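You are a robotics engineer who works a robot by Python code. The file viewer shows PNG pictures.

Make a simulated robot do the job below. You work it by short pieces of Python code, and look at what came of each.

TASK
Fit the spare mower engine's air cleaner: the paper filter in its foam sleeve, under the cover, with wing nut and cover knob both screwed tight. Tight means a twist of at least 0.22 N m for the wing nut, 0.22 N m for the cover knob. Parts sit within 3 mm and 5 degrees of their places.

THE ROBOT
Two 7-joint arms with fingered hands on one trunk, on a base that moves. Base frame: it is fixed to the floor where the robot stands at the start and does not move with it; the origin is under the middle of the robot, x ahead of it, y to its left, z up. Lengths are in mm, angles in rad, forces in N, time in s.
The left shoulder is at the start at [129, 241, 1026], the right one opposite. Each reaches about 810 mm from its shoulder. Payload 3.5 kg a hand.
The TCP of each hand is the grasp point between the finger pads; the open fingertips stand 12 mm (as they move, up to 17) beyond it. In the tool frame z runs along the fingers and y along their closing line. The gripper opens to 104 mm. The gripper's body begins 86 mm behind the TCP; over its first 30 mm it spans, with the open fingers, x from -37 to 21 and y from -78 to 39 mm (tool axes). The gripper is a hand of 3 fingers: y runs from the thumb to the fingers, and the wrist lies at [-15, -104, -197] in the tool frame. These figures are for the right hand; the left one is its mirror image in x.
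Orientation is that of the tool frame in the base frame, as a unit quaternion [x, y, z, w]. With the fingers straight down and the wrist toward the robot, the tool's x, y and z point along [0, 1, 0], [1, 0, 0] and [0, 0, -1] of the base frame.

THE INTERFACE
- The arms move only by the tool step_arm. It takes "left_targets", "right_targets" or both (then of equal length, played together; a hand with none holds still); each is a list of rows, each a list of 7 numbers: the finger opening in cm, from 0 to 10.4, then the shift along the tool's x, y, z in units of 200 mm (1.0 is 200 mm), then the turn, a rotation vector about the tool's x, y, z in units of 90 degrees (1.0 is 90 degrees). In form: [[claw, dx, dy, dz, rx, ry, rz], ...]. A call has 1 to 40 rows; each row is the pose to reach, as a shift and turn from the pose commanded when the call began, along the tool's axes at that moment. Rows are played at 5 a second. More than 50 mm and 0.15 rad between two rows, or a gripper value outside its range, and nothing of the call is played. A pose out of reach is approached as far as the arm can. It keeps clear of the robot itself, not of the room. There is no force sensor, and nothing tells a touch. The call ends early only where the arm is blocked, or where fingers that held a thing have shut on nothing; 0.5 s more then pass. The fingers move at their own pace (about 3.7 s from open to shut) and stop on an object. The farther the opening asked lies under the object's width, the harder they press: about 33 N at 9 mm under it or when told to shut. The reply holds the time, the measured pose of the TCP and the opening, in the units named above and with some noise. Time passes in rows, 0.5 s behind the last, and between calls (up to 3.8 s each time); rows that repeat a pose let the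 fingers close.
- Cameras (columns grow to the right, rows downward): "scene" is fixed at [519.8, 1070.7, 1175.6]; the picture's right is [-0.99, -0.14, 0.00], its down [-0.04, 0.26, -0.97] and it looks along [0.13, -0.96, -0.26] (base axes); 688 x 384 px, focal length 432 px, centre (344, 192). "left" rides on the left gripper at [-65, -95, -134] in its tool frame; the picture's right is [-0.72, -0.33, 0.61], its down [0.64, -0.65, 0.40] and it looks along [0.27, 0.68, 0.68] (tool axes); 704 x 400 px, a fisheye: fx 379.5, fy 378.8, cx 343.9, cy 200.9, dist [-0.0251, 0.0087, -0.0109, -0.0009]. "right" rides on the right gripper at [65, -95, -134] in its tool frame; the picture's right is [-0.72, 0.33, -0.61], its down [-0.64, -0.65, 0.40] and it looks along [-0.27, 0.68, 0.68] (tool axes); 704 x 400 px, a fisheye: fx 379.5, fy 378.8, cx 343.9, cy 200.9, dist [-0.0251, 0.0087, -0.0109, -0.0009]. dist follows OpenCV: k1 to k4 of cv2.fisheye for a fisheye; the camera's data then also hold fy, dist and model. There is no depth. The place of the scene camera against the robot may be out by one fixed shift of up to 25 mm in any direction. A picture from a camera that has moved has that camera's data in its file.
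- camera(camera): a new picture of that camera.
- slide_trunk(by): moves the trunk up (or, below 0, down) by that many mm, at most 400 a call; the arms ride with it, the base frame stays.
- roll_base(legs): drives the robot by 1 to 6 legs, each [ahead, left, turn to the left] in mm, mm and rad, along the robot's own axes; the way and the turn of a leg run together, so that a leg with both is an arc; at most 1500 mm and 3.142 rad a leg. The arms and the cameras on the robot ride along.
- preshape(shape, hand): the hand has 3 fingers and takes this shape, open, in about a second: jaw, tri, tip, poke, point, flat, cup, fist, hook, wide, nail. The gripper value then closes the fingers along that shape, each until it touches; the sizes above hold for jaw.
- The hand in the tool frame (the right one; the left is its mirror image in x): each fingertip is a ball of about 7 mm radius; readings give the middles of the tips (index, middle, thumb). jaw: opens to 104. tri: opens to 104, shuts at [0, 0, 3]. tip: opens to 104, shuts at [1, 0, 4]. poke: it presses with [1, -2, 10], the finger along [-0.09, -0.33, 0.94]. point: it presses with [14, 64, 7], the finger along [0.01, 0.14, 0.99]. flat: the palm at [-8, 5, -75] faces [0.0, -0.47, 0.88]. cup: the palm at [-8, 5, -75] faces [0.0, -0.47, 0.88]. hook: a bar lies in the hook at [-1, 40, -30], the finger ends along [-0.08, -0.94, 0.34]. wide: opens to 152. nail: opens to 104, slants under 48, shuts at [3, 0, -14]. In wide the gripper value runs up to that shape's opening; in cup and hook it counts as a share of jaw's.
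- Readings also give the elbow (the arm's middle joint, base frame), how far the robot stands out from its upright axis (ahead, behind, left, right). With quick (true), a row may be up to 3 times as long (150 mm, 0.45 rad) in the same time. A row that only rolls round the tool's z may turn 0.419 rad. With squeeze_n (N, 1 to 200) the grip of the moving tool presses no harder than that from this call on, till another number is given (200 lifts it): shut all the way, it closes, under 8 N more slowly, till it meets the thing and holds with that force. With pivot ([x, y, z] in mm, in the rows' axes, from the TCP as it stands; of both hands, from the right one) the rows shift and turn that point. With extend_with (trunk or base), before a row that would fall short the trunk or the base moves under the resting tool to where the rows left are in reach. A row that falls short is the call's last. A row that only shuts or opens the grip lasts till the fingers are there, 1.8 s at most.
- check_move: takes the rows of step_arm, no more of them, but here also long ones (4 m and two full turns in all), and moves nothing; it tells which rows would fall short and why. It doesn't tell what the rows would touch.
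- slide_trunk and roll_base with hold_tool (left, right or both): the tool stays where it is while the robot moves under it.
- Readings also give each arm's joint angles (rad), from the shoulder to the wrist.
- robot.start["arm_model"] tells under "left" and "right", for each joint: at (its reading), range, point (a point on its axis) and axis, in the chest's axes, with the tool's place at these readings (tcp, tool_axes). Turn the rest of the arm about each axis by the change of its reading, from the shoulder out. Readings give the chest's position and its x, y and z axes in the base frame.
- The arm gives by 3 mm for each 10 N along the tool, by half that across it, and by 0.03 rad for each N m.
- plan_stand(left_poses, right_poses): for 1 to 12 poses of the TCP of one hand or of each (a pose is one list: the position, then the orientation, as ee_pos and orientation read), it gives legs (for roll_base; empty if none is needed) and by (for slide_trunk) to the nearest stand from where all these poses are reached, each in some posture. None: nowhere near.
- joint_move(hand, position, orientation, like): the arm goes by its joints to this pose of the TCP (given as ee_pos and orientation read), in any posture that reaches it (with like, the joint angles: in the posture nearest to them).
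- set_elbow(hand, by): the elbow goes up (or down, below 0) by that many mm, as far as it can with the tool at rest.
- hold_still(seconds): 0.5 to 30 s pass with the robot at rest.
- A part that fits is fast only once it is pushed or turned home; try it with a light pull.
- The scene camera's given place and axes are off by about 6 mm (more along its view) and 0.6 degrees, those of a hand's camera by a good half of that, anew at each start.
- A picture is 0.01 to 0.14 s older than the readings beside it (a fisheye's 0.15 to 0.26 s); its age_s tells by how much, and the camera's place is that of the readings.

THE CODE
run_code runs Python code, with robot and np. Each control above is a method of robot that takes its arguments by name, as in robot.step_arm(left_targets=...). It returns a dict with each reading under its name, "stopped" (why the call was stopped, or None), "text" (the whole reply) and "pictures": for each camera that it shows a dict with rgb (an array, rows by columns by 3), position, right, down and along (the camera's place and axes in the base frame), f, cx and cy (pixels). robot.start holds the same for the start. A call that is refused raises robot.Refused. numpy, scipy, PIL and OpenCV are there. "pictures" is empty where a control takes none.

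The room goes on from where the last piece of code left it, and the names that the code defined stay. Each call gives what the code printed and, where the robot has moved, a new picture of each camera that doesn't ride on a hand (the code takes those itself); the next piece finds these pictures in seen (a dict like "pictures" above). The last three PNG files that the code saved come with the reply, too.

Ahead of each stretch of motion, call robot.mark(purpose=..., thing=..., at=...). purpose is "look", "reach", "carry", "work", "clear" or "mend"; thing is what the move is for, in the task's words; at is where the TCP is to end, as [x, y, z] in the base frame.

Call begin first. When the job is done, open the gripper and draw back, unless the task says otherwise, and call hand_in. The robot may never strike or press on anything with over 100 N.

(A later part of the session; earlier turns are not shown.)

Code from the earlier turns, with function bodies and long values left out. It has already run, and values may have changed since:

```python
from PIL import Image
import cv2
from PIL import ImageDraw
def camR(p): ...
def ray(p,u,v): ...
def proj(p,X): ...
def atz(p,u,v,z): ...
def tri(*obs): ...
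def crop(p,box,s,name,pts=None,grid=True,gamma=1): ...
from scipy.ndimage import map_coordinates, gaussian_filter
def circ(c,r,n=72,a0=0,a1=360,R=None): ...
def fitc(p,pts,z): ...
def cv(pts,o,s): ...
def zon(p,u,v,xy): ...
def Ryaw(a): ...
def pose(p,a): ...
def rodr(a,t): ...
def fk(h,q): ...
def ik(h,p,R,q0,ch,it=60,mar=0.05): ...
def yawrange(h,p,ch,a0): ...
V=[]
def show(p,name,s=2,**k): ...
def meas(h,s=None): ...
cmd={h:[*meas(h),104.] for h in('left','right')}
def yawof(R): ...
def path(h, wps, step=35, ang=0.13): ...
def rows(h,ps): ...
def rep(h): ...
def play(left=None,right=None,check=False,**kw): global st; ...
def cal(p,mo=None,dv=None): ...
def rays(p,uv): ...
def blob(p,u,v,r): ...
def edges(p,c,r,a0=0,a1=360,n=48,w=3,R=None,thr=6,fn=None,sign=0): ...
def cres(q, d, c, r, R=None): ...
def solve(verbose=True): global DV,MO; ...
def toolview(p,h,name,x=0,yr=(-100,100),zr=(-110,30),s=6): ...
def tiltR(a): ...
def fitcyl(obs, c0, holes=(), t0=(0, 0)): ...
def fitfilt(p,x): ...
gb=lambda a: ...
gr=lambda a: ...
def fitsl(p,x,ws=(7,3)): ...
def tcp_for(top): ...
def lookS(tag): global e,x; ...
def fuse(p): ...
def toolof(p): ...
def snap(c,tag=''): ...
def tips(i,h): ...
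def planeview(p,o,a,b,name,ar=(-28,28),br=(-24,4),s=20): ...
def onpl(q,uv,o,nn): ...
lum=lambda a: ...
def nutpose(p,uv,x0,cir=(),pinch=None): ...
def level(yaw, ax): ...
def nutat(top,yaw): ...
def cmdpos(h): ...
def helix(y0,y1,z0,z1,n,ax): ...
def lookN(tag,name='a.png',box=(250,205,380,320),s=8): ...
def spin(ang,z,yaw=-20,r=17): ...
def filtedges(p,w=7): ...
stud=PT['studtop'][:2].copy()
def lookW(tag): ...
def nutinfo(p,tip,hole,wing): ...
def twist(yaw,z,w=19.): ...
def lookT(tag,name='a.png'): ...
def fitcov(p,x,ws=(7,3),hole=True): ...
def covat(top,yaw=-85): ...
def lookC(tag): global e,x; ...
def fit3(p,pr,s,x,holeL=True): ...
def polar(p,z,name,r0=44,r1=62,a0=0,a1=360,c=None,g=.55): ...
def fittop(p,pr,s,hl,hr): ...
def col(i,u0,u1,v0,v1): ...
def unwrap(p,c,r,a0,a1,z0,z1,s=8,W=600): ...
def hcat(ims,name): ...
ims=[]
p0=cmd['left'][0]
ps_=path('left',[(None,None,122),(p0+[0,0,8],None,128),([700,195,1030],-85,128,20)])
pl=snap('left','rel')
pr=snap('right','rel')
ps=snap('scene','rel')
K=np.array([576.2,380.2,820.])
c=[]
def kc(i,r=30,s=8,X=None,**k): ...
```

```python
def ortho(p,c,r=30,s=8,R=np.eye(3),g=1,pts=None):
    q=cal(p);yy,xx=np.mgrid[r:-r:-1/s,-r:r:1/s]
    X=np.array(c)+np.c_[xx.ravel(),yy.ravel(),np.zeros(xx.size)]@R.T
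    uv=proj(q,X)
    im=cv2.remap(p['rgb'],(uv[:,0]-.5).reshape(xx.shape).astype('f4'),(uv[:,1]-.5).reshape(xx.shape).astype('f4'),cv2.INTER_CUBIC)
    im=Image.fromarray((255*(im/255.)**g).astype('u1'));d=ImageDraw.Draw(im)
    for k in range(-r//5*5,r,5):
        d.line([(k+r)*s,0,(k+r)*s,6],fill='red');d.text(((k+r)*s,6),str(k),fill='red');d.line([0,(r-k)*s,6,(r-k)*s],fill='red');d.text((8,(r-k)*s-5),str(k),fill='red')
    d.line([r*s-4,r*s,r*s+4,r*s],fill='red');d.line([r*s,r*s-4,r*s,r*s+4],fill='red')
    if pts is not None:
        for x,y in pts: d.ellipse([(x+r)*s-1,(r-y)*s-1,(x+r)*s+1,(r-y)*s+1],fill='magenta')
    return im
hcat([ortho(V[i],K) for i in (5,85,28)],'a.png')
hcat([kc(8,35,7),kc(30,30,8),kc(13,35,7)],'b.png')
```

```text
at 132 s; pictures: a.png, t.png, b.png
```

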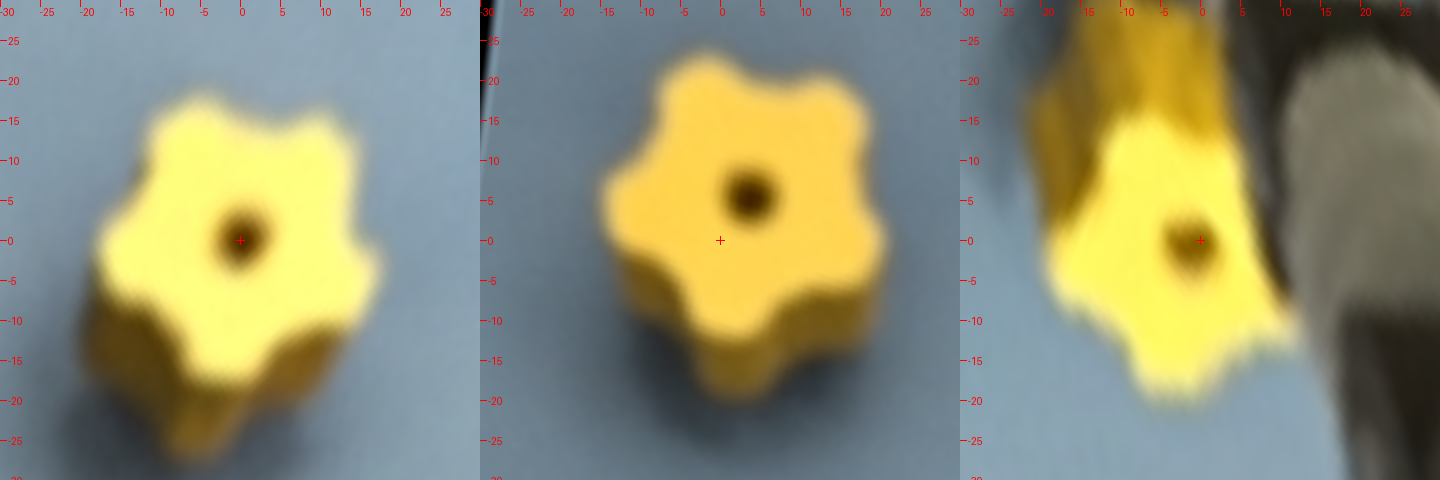

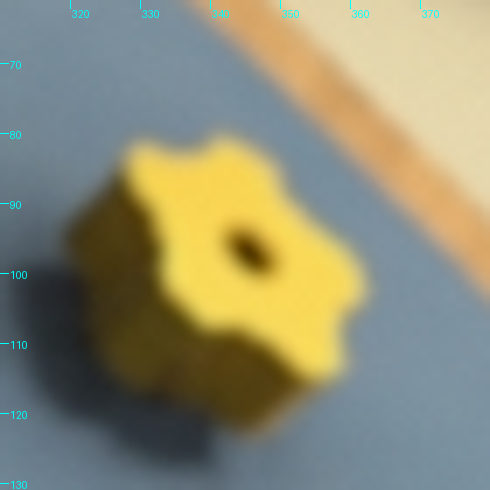

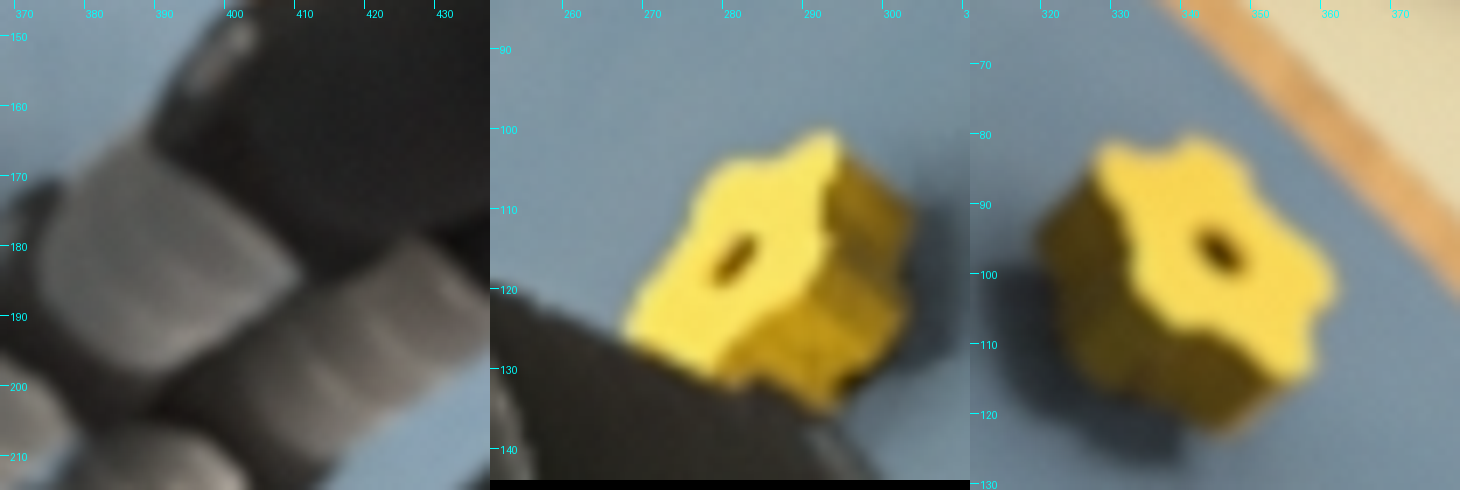

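```python
def chk(h,wps):
    r=robot.check_move(**{h+'_targets':rows(h,path(h,wps,step=150,ang=.5))});print(r['text'][:900]);print()
S=np.r_[stud,1005]
for y in (-28,44):
    chk('left',[([590,350,1010],-85+(y+85)*.6,52),([576,380,817],y,52),([590,350,1030],(y+90)/2,52),(S+[0,0,30],90,52),(S,90,30),(S,-60,30),(S,-200,30)])
chk('left',[(S,-85,30),(S,60,30),(S,170,30)])
chk('left',[(S,-85,30),(S,-200,30),(S,-280,30)])
```

```text
left hand would fall short: row 2, 3, 6, 7, 8, 9, 10, 11, 12, 13, 14, 15 (row 2: joint 4 at its end (1 is at the shoulder); short by 7.0 mm and 0.017 rad; another posture of the arm reaches the last pose; with extend_with the robot looks for a place from which the rows are in reach)
left fingertips at the last pose, as now bent (base frame): [[642.0, 220.0, 1008.0], [636.0, 204.0, 1007.0], [774.0, 165.0, 1009.0]]

left hand would fall short: row 3, 4, 5, 7, 8 (row 3: joint 4 at its end (1 is at the shoulder); short by 51.0 mm and 0.349 rad; another posture of the arm reaches the last pose; with extend_with the robot looks for a place from which the rows are in reach)
left fingertips at the last pose, as now bent (base frame): [[642.0, 220.0, 1008.0], [636.0, 204.0, 1007.0], [774.0, 165.0, 1009.0]]

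left hand would fall short: row 10, 11 (row 10: joint 2, 7 at its end (1 is at the shoulder); short by 2.0 mm and 0.471 rad; another posture of the arm reaches the last pose; with extend_with the robot looks for a place from which the rows are in reach)
left fingertips at the last pose, as now bent (base frame): [[638.0, 208.0, 1008.0], [635.0, 191.0, 1007.0], [777.0, 177.0, 1009.0]]

left hand would fall short: row 8, 9 (row 8: joint 6, 7 at its end (1 is at the shoulder); short by 2.0 mm and 0.349 rad; another posture of the arm reaches the last pose; with extend_with the robot looks for a place from which the rows are in reach)
left fingertips at the last pose, as now bent (base frame): [[725.0, 258.0, 1008.0], [709.0, 261.0, 1007.0], [695.0, 120.0, 1009.0]]
at 132 s; pictures: scene
```

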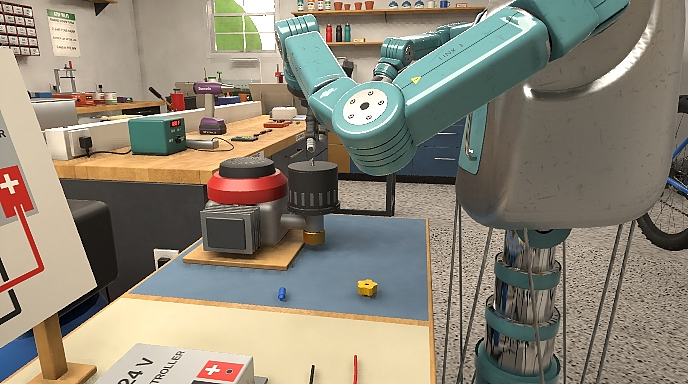

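```python
def chk(h,wps):
    P=path(h,wps,step=150,ang=.5)
    r=robot.check_move(**{h+'_targets':rows(h,P)});print(len(P),r['text'].split('\n')[0][:400])
for y in (-100,-28,44):
    print('yaw',y)
    a=[([680,300,1025],-85+(y+85)*.2,52),([620,370,930],-85+(y+85)*.6,52),([576,380,850],y,52),([576,380,817],y,52)]
    chk('left',a)
    chk('left',a+[([590,375,870],y,30),([690,300,1020],y+(90-y)*.5,30),(S+[0,0,25],90,30),(S,90,30),(S,-60,30),(S,-200,30)])
for y in (110,120,130,140): chk('left',[(S,-85,30),(S,60,30),(S,y,30)])
for y in (-230,-240,-250): chk('left',[(S,-85,30),(S,60,30),(S,y+360,30),(S,0,30),(S,-120,30),(S,y,30)])
```

```text
yaw -100
4 every row is in reach
25 every row is in reach
yaw -28
4 every row is in reach
23 every row is in reach
yaw 44
6 every row is in reach
22 every row is in reach
9 every row is in reach
10 left hand would fall short: row 10 (row 10: joint 2, 7 at its end (1 is at the shoulder); short by 2.0 mm and 0.07 rad; another posture of the arm reaches the last pose; with extend_with the robot looks for a place from which the rows are in reach)
10 left hand would fall short: row 10 (row 10: joint 2, 7 at its end (1 is at the shoulder); short by 1.0 mm and 0.244 rad; another posture of the arm reaches the last pose; with extend_with the robot looks for a place from which the rows are in reach)
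10 left hand would fall short: row 10 (row 10: joint 2, 7 at its end (1 is at the shoulder); short by 2.0 mm and 0.419 rad; another posture of the arm reaches the last pose; with extend_with the robot looks for a place from which the rows are in reach)
24 left hand would fall short: row 10, 11 (row 10: joint 2, 7 at its end (1 is at the shoulder); short by 1.0 mm and 0.244 rad; another posture of the arm reaches the last pose; with extend_with the robot looks for a place from which the rows are in reach)
25 left hand would fall short: row 10, 25 (row 10: joint 2, 7 at its end (1 is at the shoulder); short by 2.0 mm and 0.07 rad; another posture of the arm reaches the last pose; with extend_with the robot looks for a place from which the rows are in reach)
23 left hand would fall short: row 23 (row 23: joint 6, 7 at its end (1 is at the shoulder); short by 2.0 mm and 0.314 rad; another posture of the arm reaches the last pose; with extend_with the robot looks for a place from which the rows are in reach)
at 132 s; pictures: scene
```

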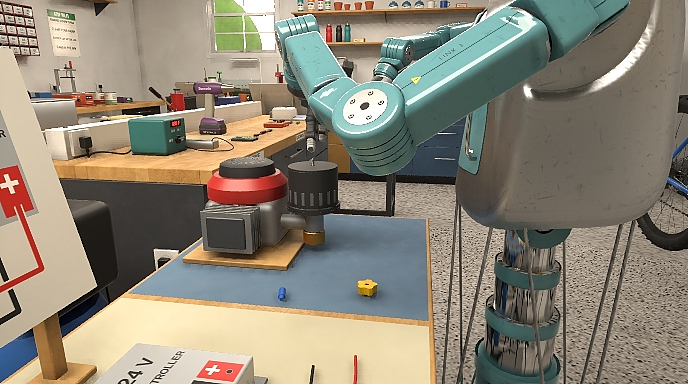

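```python
YK=-28
Rk=Ryaw(YK); G=np.array([576.2,380.2,816.5])-Rk@np.array([1.5,0,0])
robot.mark(purpose='reach',thing='cover knob',at=[float(x) for x in G])
P=path('left',[([680,300,1022],-72,54,38),([615,368,930],-42,54,40),(G+[0,0,32],YK,54,30)])
play(left=P)
pl=snap('left','over knob'); ps=snap('scene'); pr=snap('right')
show(pl,'a.png')
hcat([ortho(p,K) for p in (pl,pr,ps)],'b.png')
```

```text
left t 135.2 pos [574.9 376.4 846.6] yaw -28.2 err [-0.596 -2.476 -1.9  ] rot err deg [-0.098 -0.059 -0.249] w 53.3 stopped None
   tips [[-5.0, 32.9, 4.6], [11.5, 33.6, 4.5], [0.3, -34.6, 3.0]] q [-0.087, 0.833, -0.55, 2.339, 0.304, -1.056, 0.44] elbow [298.4, 644.8, 1046.9] chest [292.8, 192.2, 1262.7]
["left joints allow a turn about the tool's z of: [4.712, -1.396]"]
V 126 left over knob
V 127 scene 
V 128 right
at 135 s; pictures: scene, a.png, b.png
```

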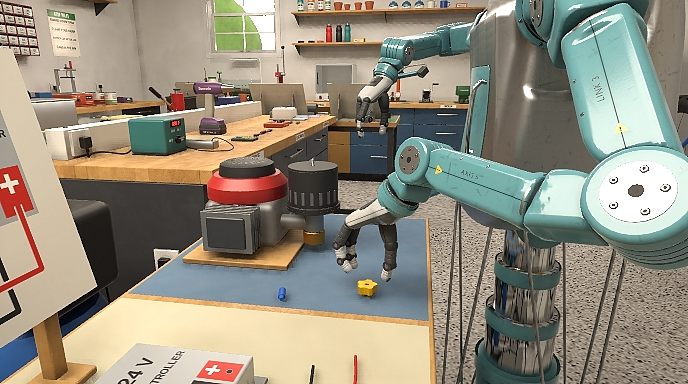

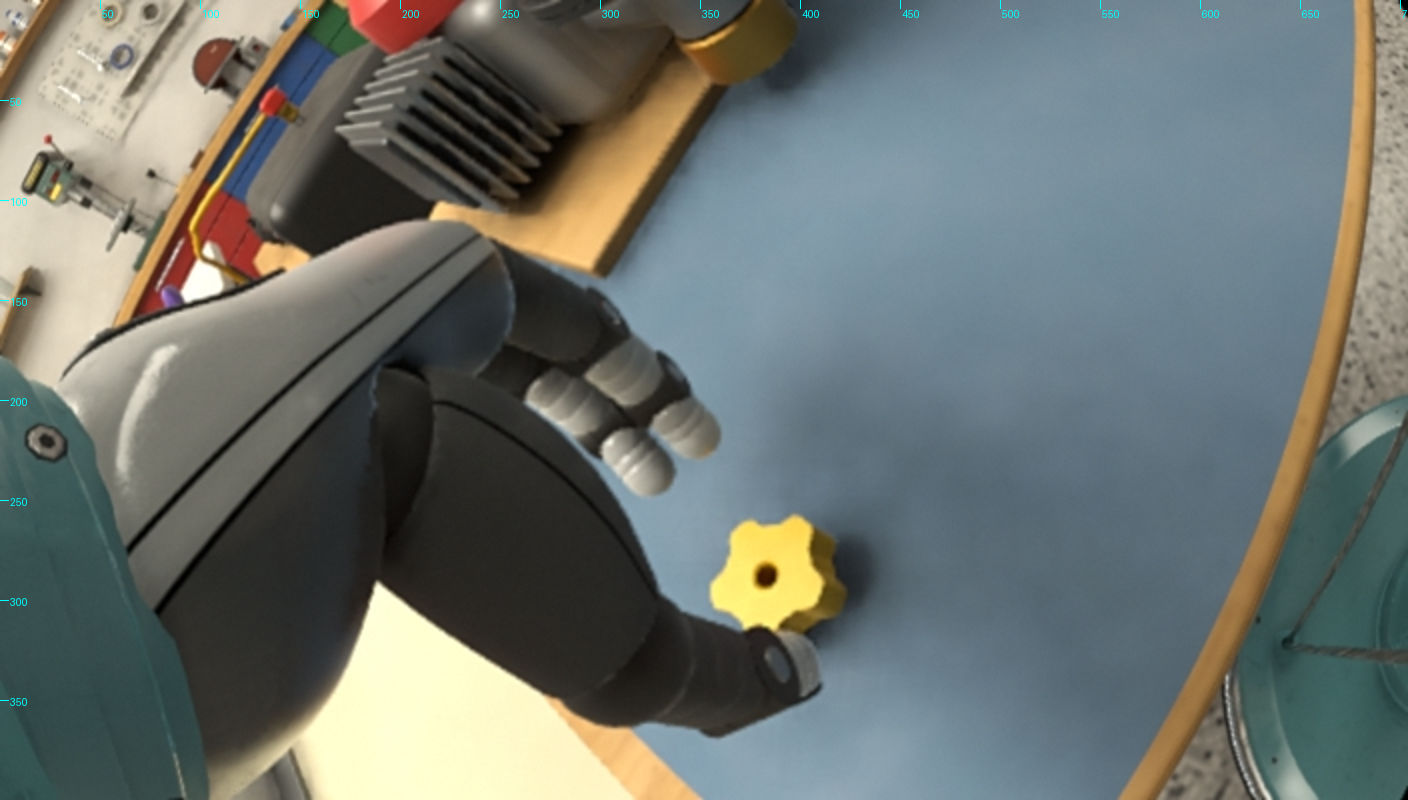

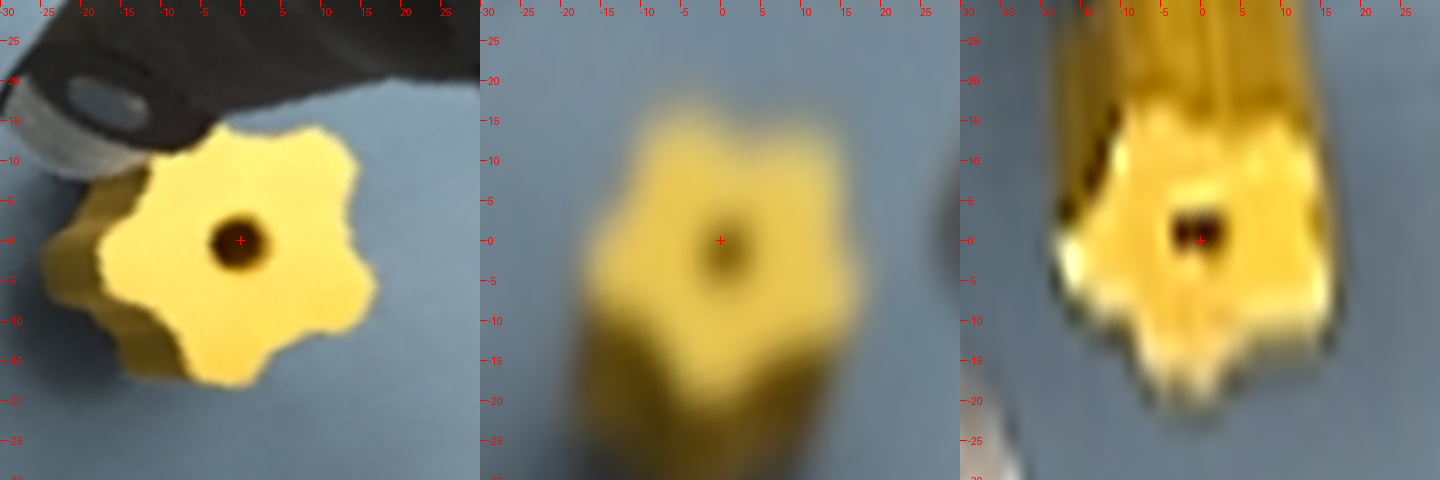

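```python
tp,tR=toolof(pl);print(tp,cmd['left'][0],yawof(tR))
h=blob(pl,383,288,9);print(h)
X=atz(cal(pl),*h[:2],820);print(X,tR.T@(X-tp))
```

```text
[574.947 377.014 846.522] [575.496 378.876 848.5  ] -28.25155658341238
(np.float64(383.0447552518339), np.float64(287.96304019124756))
[575.933 379.726 820.   ] [ 2.92  -0.409 26.515]
at 135 s; pictures: none, as the robot has not moved
```

```python
G=cmd['left'][0]+Rk@np.array([1.2,0.4,29.3])
robot.mark(purpose='reach',thing='cover knob',at=[float(x) for x in G])
P=path('left',[(G+[0,0,14],YK,46,16),(G,YK,42,8),(None,None,18),(None,None,18)])
play(left=P,squeeze_n=10)
pl=snap('left','grip knob'); ps=snap('scene'); pr=snap('right')
crop(pl,(290,200,430,340),7,'a.png')
hcat([kc(len(V)-2,25,12),kc(len(V)-1,30,10)],'b.png')
```

```text
left t 137.3 pos [576.  379.6 818.5] yaw -27.9 err [-0.412 -0.147 -0.7  ] rot err deg [0.    0.    0.104] w 29.1 stopped None
   tips [[-6.2, 21.8, 3.8], [10.2, 21.7, 3.2], [0.4, -20.1, 3.2]] q [-0.108, 0.803, -0.567, 2.248, 0.262, -0.972, 0.424] elbow [291.7, 641.1, 1041.5] chest [292.7, 192.1, 1262.7]
["left joints allow a turn about the tool's z of: [4.712, -1.396]"]
V 129 left grip knob
V 130 scene 
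V 131 right
at 137 s; pictures: scene, a.png, t.png, b.png
```

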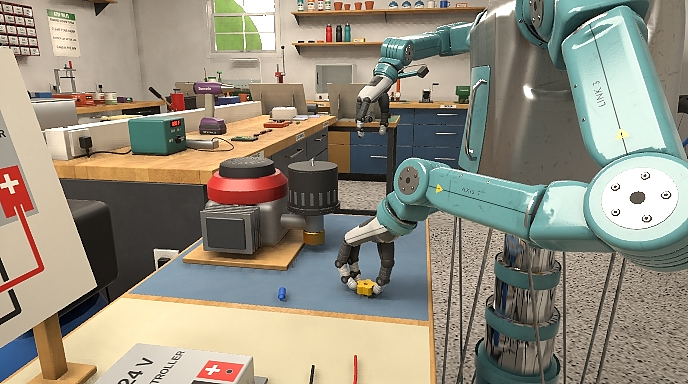

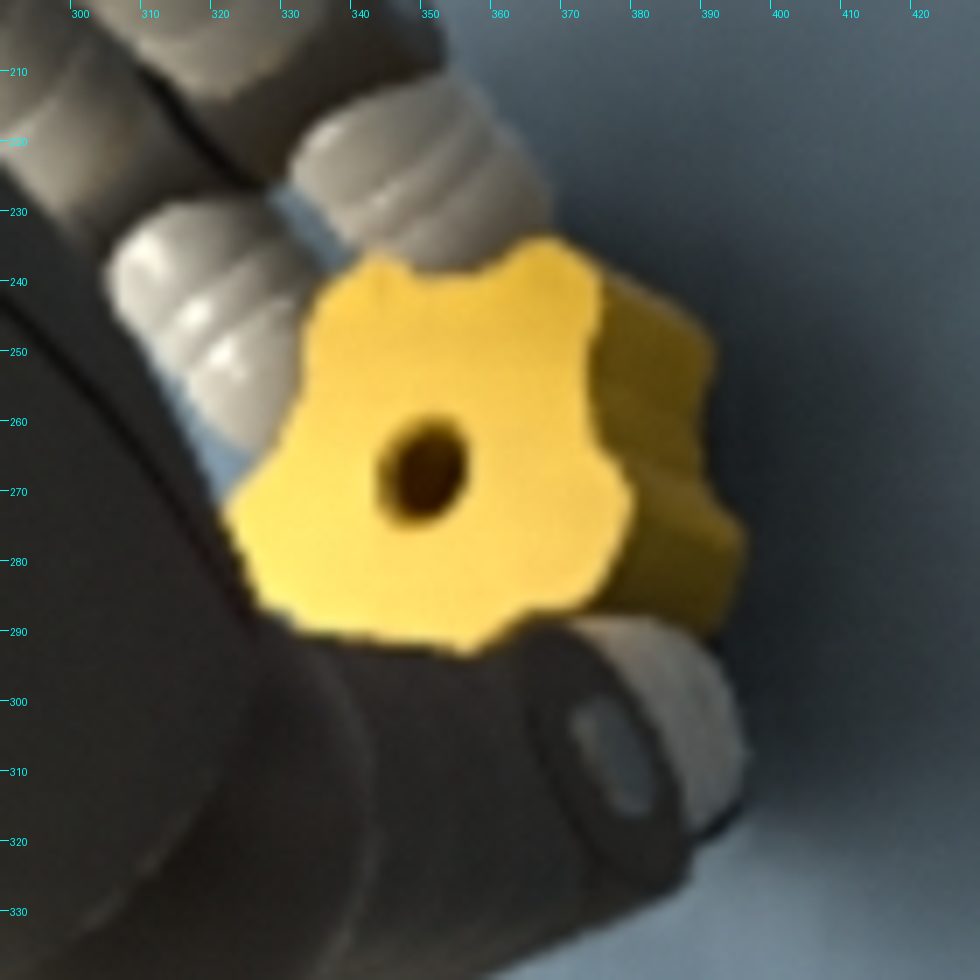

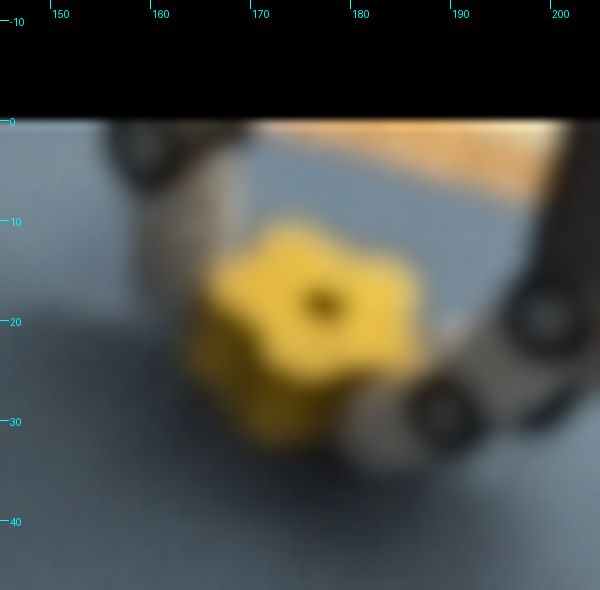

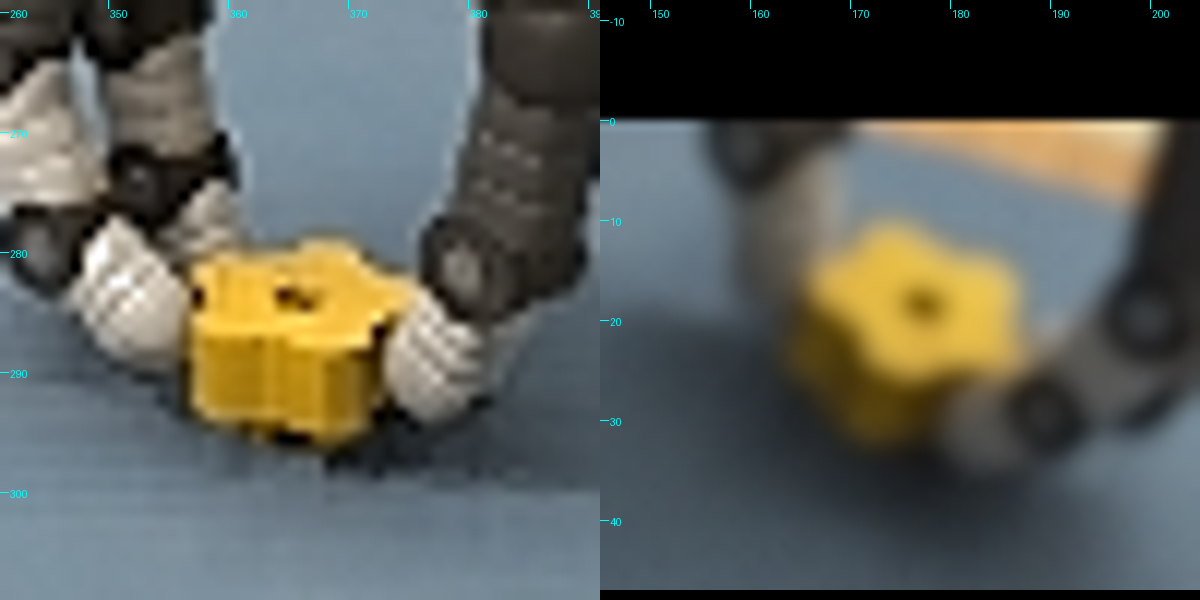

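```python
robot.mark(purpose='carry',thing='cover knob',at=[707,190,1025])
p0=cmd['left'][0]
play(left=path('left',[(p0+[0,0,8],None,None),(p0+[4,-2,36],None,None,14)]))
pl=snap('left','lift knob'); ps=snap('scene'); pr=snap('right')
crop(pl,(290,200,430,340),7,'a.png')
hcat([kc(len(V)-2,25,14,X=K+[4,-2,30]),kc(127,25,14,X=K+[0,0,-6])],'b.png')
print(blob(V[129],350,267,11),blob(pl,350,267,11))
```

```text
left t 138.6 pos [580.5 376.8 855.1] yaw -27.9 err [ 0.088 -0.947 -0.1  ] rot err deg [0.    0.    0.104] w 28.7 stopped None
   tips [[-6.2, 21.8, 3.8], [11.1, 21.3, 3.7], [0.8, -21.1, 2.9]] q [-0.063, 0.826, -0.543, 2.347, 0.319, -1.089, 0.442] elbow [304.9, 646.0, 1044.6] chest [292.7, 192.1, 1262.7]
["left joints allow a turn about the tool's z of: [4.712, -1.571]"]
V 132 left lift knob
V 133 scene 
V 134 right 
(np.float64(350.6965787322054), np.float64(267.54843556321686)) (np.float64(351.3342125053195), np.float64(268.66794452189686))
at 139 s; pictures: scene, a.png, t.png, b.png
```

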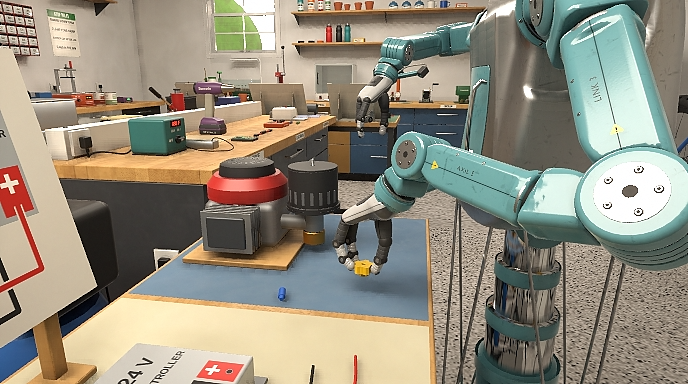

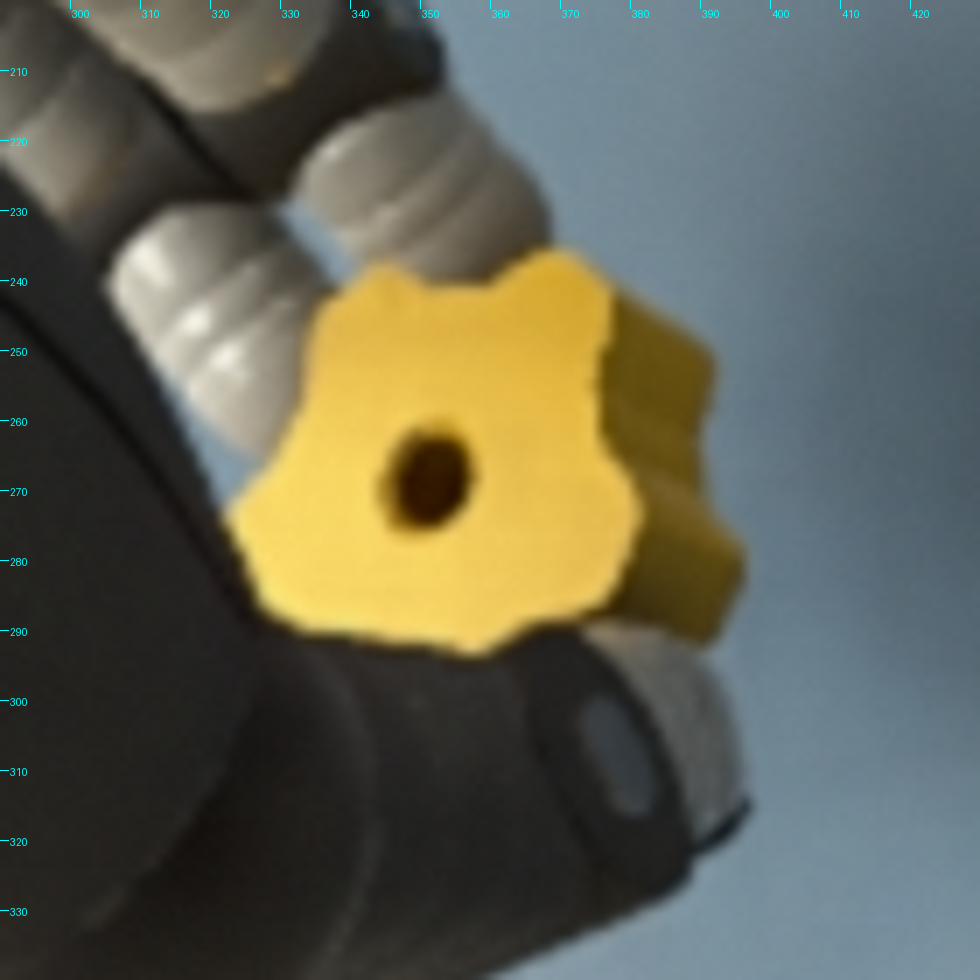

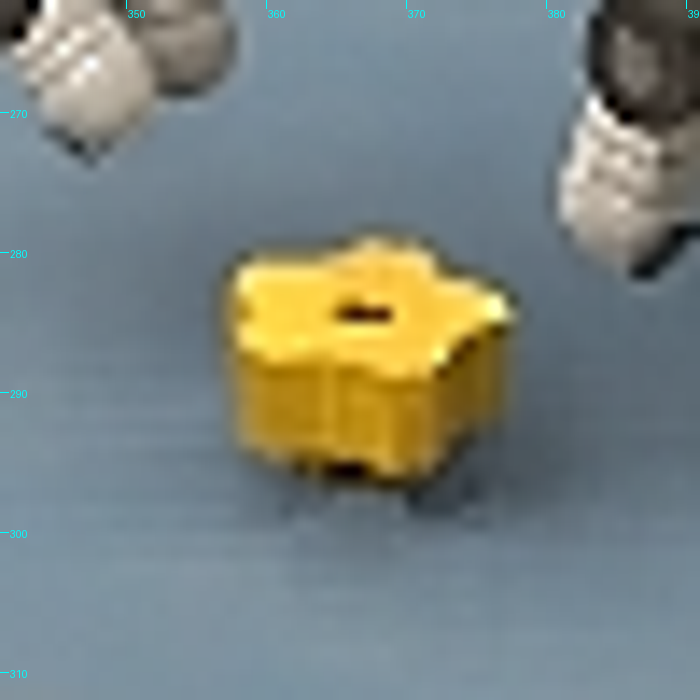

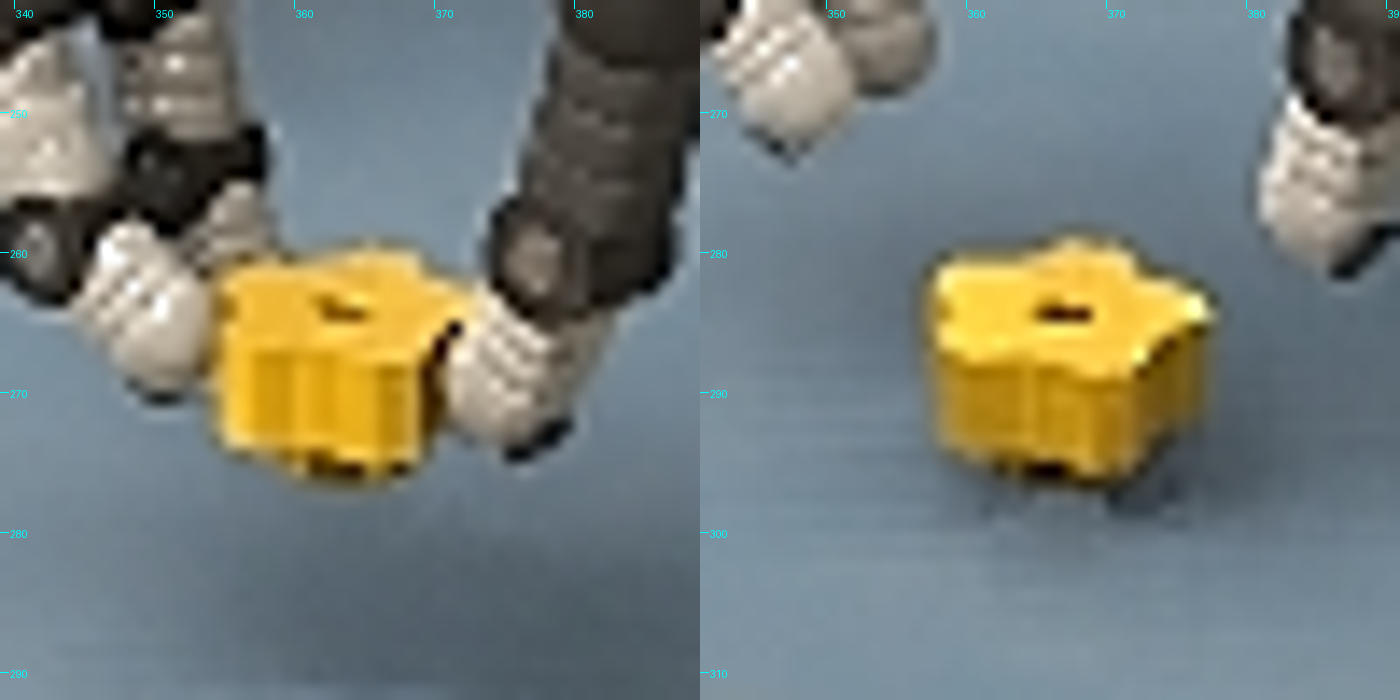

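```python
from scipy.optimize import least_squares
def samp(img,uv): return map_coordinates(img,[uv[...,1]-.5,uv[...,0]-.5],order=1,mode='nearest')
def yel(p):
    a=p['rgb'].astype(float);return a[...,0]-a[...,2]
# profile from V126
p=V[126];q=cal(p);X0=atz(q,*blob(p,383,288,9),820)
th=np.radians(np.arange(150,440,2.));rr=np.arange(10,21,.05);prof=[]
Rch=p['rgb'][...,0].astype(float)
for t in th:
    a=samp(Rch,proj(q,X0+np.c_[rr*np.cos(t),rr*np.sin(t),0*rr]));g=-np.gradient(a);k=g.argmax();s=slice(max(0,k-16),k+17);w=np.clip(g[s],0,None);prof.append((rr[s]*w).sum()/w.sum())
prof=np.array(prof)
def kr(t,c): return c[0]+c[1]*np.cos(5*t)+c[2]*np.cos(10*t)+c[3]*np.cos(15*t)
f=least_squares(lambda x:kr(th-x[4],x[:4])+x[5]*np.cos(th)+x[6]*np.sin(th)-prof,[16,2,0,0,np.radians(-28),0,0],loss='soft_l1',f_scale=.2)
KC=f.x[:4];print(f.x,np.degrees(f.x[4]),f.fun.std())
def kpts(x,t,dz=0,dr=0):
    R=tiltR(x[3:5]);r=kr(t,KC)+dr
    return x[:3]+np.c_[r*np.cos(t+x[5]),r*np.sin(t+x[5]),np.full(len(t),-dz)]@R.T
def kedges(p,x,t,dz,img,w=3,thr=10):
    q=cal(p);uv=proj(q,kpts(x,t,dz));tg=proj(q,kpts(x,t+.01,dz))-uv;n=np.c_[tg[:,1],-tg[:,0]];n/=np.linalg.norm(n,axis=1)[:,None]
    n*=np.sign(((proj(q,kpts(x,t,dz,.2))-uv)*n).sum(1))[:,None]
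    s=np.arange(-w,w+.01,.1);a=samp(img,uv[:,None]+s[None,:,None]*n[:,None]);g=-np.gradient(a,.1,axis=1);o=[]
    for i in range(len(t)):
        k=g[i].argmax()
        if g[i,k]<thr: continue
        sl=slice(max(0,k-14),k+15);ww=np.clip(g[i,sl],0,None);o.append((t[i],*(uv[i]+n[i]*(s[sl]*ww).sum()/ww.sum()),*n[i]))
    return np.array(o)
def fitknob(p,hole,x0=None,H=None,name=None,free=False,ttop=(-100,150),tbot=(62,150)):
    q=cal(p);tp,tR=toolof(p);h=np.array(blob(p,*hole,10))
    x=np.r_[atz(q,*h,tp[2]+2),0,0,np.radians(yawof(tR))] if x0 is None else np.array(x0,float)
    H=KH if H is None else H
    a=p['rgb'].astype(float)
    for w in (5,3,2.5):
        E1=kedges(p,x,-np.radians(np.arange(*ttop,4.)),0,a[...,0],w,15);E2=kedges(p,x,-np.radians(np.arange(*tbot,3.)),H,yel(p),w,10)
        def res(y):
            Hh=y[6] if free else H
            r=[((proj(q,kpts(y,E[:,0],dz))-E[:,1:3])*E[:,3:5]).sum(1) for E,dz in((E1,0),(E2,Hh))]+[3*(proj(q,y[None,:3])[0]-h)]
            if free: r.append(y[3:5]*500)
            return np.concatenate(r)
        f=least_squares(res,np.r_[x[:6],H] if free else x,loss='soft_l1',f_scale=.3);x=f.x[:6]
        if free:H=f.x[6]
    ax=tR.T@tiltR(x[3:5])@[0,0,-1.]
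    print('top',x[:3],'tilt',np.degrees(x[3:5]),'lobe',round(np.degrees(x[5]),1),'H',round(H,2),'rms',round(f.fun.std(),2),'| tool top',tR.T@(x[:3]-tp),'axis',ax,'dyaw',round((np.degrees(x[5])-yawof(tR)+36)%72-36,1))
    if name: crop(p,(int(h[0]-50),int(h[1]-50),int(h[0]+60),int(h[1]+45)),6,name,pts=np.r_[proj(q,kpts(x,E1[:,0])),proj(q,kpts(x,E2[:,0],H))])
    return x,H
x,KH=fitknob(V[126],(383,288),np.r_[X0,0,0,np.radians(-28)],14,'a.png',True)
fitknob(V[126],(383,288),x);fitknob(V[129],(350,267),name='b.png');xk,_=fitknob(V[132],(351,268),name='c.png')
```

```text
[15.752  2.279  0.014 -0.317 -0.463  0.209 -0.022] -26.537632636070583 0.2768543270410496
top [575.988 379.766 820.165] tilt [ 0.008 -0.002] lobe -26.5 H 12.66 rms 0.29 | tool top [ 2.981 -0.38  26.35 ] axis [0.003 0.    1.   ] dyaw 1.8
top [576.02  379.731 820.145] tilt [0.559 0.045] lobe -26.2 H 12.66 rms 0.26 | tool top [ 2.966 -0.335 26.369] axis [ 0.011 -0.005  1.   ] dyaw 2.0
top [577.877 380.071 821.291] tilt [-1.494  1.708] lobe -29.0 H 12.66 rms 0.54 | tool top [ 0.82   1.717 -2.938] axis [-0.037 -0.013  0.999] dyaw -1.2
top [583.011 377.128 855.78 ] tilt [0.307 0.139] lobe -28.9 H 12.66 rms 0.52 | tool top [ 1.609  2.335 -0.955] axis [ 0.006 -0.004  1.   ] dyaw -0.9
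at 139 s; pictures: a.png, b.png, c.png
```

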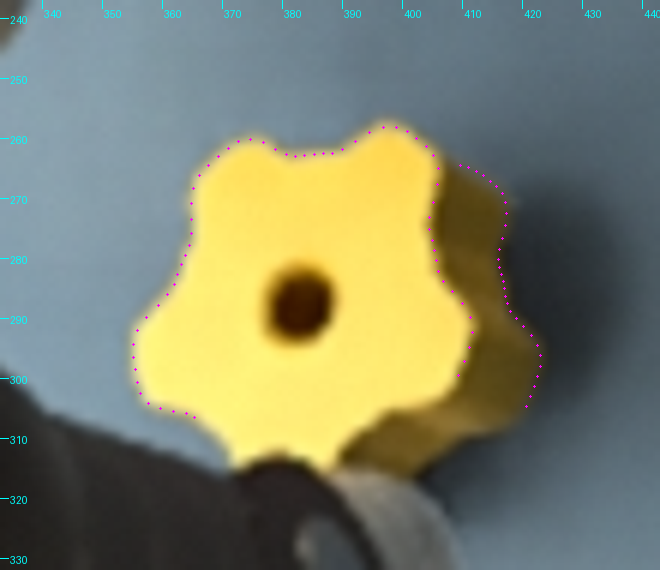

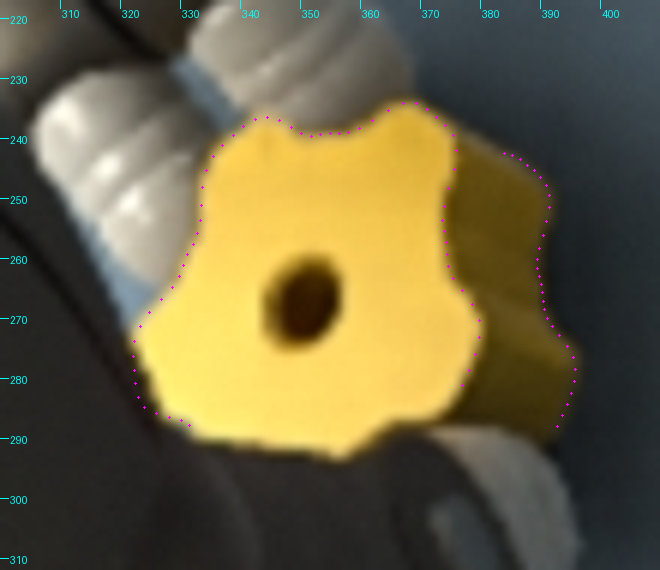

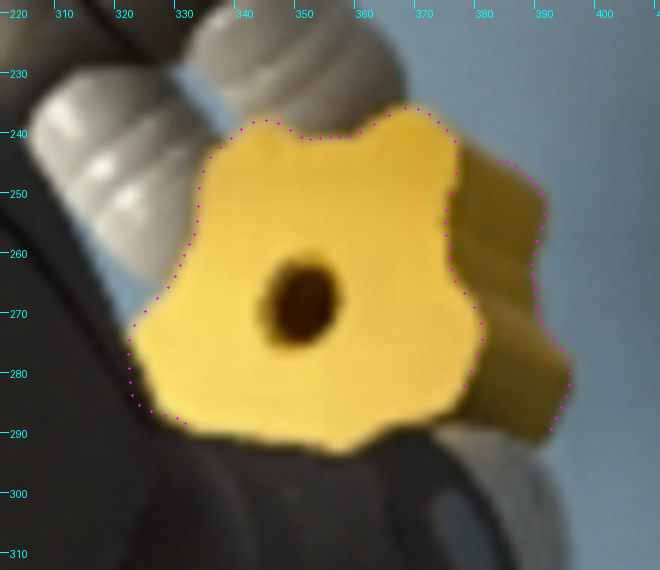

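```python
fitknob.__defaults__=(None,None,None,False,(-54,150),(62,150))
xk,_=fitknob(V[132],(351,268))
Y0=80
T=np.r_[stud,1025]-Ryaw(Y0)@np.array([1.2,1.6,0])
robot.mark(purpose='carry',thing='cover knob',at=[float(T[0]),float(T[1]),1008.])
P=path('left',[([620,365,920],-10,None,35),([685,290,1020],35,None,35),(T+[0,8,6],76,None,25),(T,Y0,None,8)],ang=.14)
r=play(left=P,check=True)
if 'every row' in r['text']:
    play(left=P)
    pl=snap('left','knob over'); ps=snap('scene'); pr=snap('right')
    xk,_=fitknob(pl,(351,268))
    crop(pl,(280,190,480,370),6,'a.png')
    hcat([kc(len(V)-2,25,14,X=[*stud,1008]),kc(len(V)-1,35,10,X=[*stud,1008])],'b.png')
```

```text
top [582.674 377.146 856.221] tilt [0.615 0.344] lobe -28.6 H 12.66 rms 0.3 | tool top [ 1.466  2.028 -1.395] axis [ 0.009 -0.01   1.   ] dyaw -0.7
17 rows: every row is in reach
left fingertips at the last pose, as now bent (base frame): [[717.0, 207.0, 1020.0], [701.0, 210.0, 1021.0], [704.0, 167.0, 1021.0]]
left t 144.5 pos [ 708.6  187.3 1023.3] yaw 79.7 err [ 0.796 -1.253 -1.7  ] rot err deg [ 0.134  0.218 -0.327] w 28.1 stopped None
   tips [[-6.2, 21.8, 3.8], [11.1, 21.3, 3.7], [0.8, -20.0, 2.3]] q [1.689, -0.168, -1.754, 1.264, 1.443, -2.012, 2.779] elbow [603.4, 354.1, 1263.8] chest [292.0, 192.6, 1263.8]
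["left joints allow a turn about the tool's z of: [2.443, -0.349]"]
V 135 left knob over
V 136 scene 
V 137 right 
top [ 707.598  189.55  1024.44 ] tilt [-0.656  0.414] lobe 77.9 H 12.66 rms 0.47 | tool top [ 1.513  2.234 -1.139] axis [ 0.004 -0.015  1.   ] dyaw -1.8
at 144 s; pictures: scene, a.png, t.png, b.png
```

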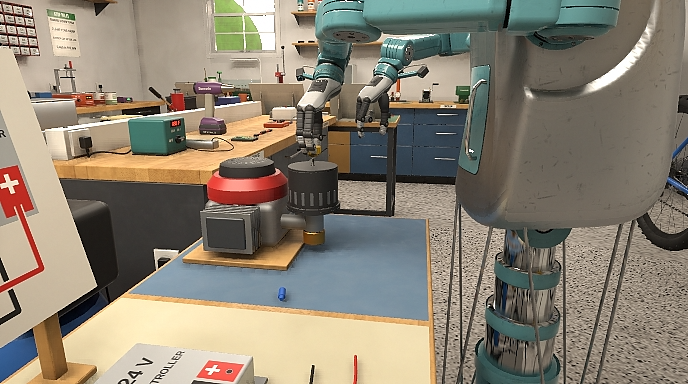

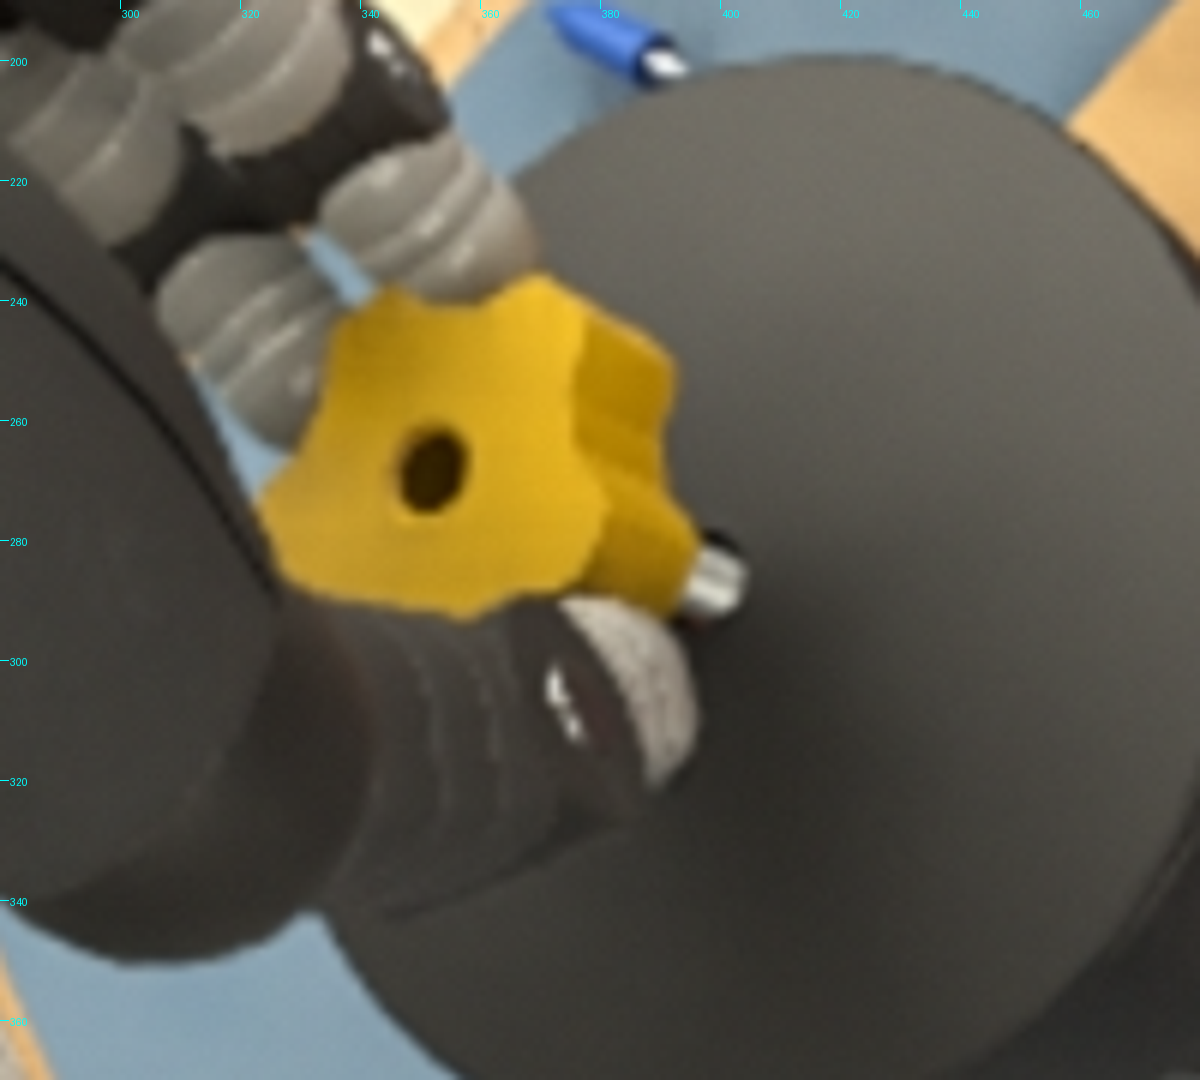

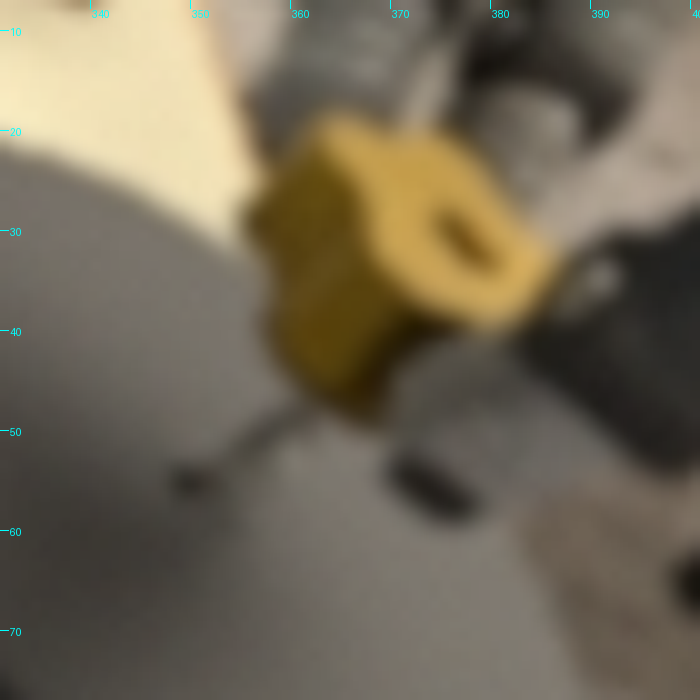

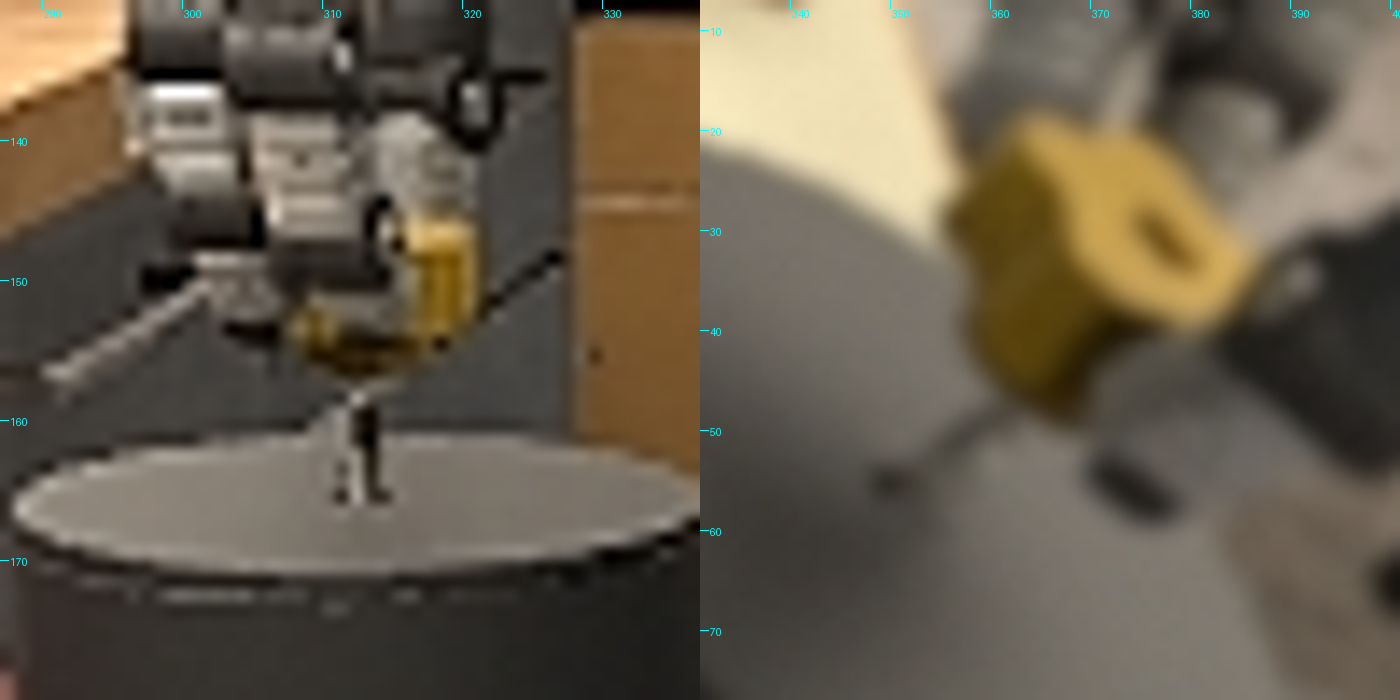

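```python
def lat(p,uv,ref):
    # signed horizontal offset of pixel ray from vertical line through ref; returns normal, offset
    o,d=ray(cal(p),*uv);n=np.array([-d[1],d[0]]);n/=np.linalg.norm(n);return n,n@(o[:2]-np.array(ref)[:2])
def reg(a,b,box):
    A=cv2.cvtColor(a['rgb'],cv2.COLOR_RGB2GRAY).astype('f4');B=cv2.cvtColor(b['rgb'],cv2.COLOR_RGB2GRAY).astype('f4')
    M=np.array([[1,0,box[0]],[0,1,box[1]]],'f4')
    c,M=cv2.findTransformECC(A[box[1]:box[3],box[0]:box[2]],B,M,cv2.MOTION_TRANSLATION,(3,100,1e-6),None,3);return M[:,2]-box[:2],c
sh,c=reg(V[134],pr,(250,60,350,160));print('shift',sh,c)
def bright(p,u,v,r):
    q=dict(p);q['rgb']=255-p['rgb'];return np.array(blob(q,u,v,r))
tipR=bright(V[134],360.8,48.3,4);print('tip',tipR)
hR=np.array(blob(pr,377.5,31,5));hL=np.array(blob(pl,352,268,10));print(hR,hL)
nR,oR=lat(pr,hR,stud);_,oR0=lat(pr,tipR+sh,stud)
nL,oL=lat(pl,hL,stud);_,oL0=lat(pl,(398,286.6),stud)
print(nR,oR,oR0,nL,oL,oL0)
d=np.linalg.solve(np.array([nR,nL]),[oR-oR0,oL-oL0]);print('top offset',d)
print('stud base by left',atz(cal(pl),398,286.6,986))
E=edges(pl,np.r_[stud,986],51.5,-20,110,w=4,n=30,thr=5);print(np.shape(E))
hcat([ortho(pl,[*stud,986],r=15,s=16),ortho(pl,[*stud,1024.4],r=15,s=16),kc(134,15,16,X=[*stud,995],pts=[tipR,*proj(cal(V[134]),np.array([[*stud,z] for z in (986,992,999)]))])],'a.png')
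o=ortho(pl,[*stud,986],r=60,s=8,pts=[(52*np.cos(t),52*np.sin(t)) for t in np.arange(0,6.28,.1)]);o.save('b.png')
```

```text
shift [0.597 0.038] 0.9439646172530727
tip [361.043  49.16 ]
[377.355  31.044] [352.068 268.307]
[-0.748  0.664] 0.598287734579839 -1.6493798926354404 [-0.919 -0.394] -0.553134661681325 -1.5223623770621102
top offset [-1.689  1.483]
stud base by left [709.598 187.833 986.   ]
(21, 2)
at 144 s; pictures: t.png, a.png, b.png
```

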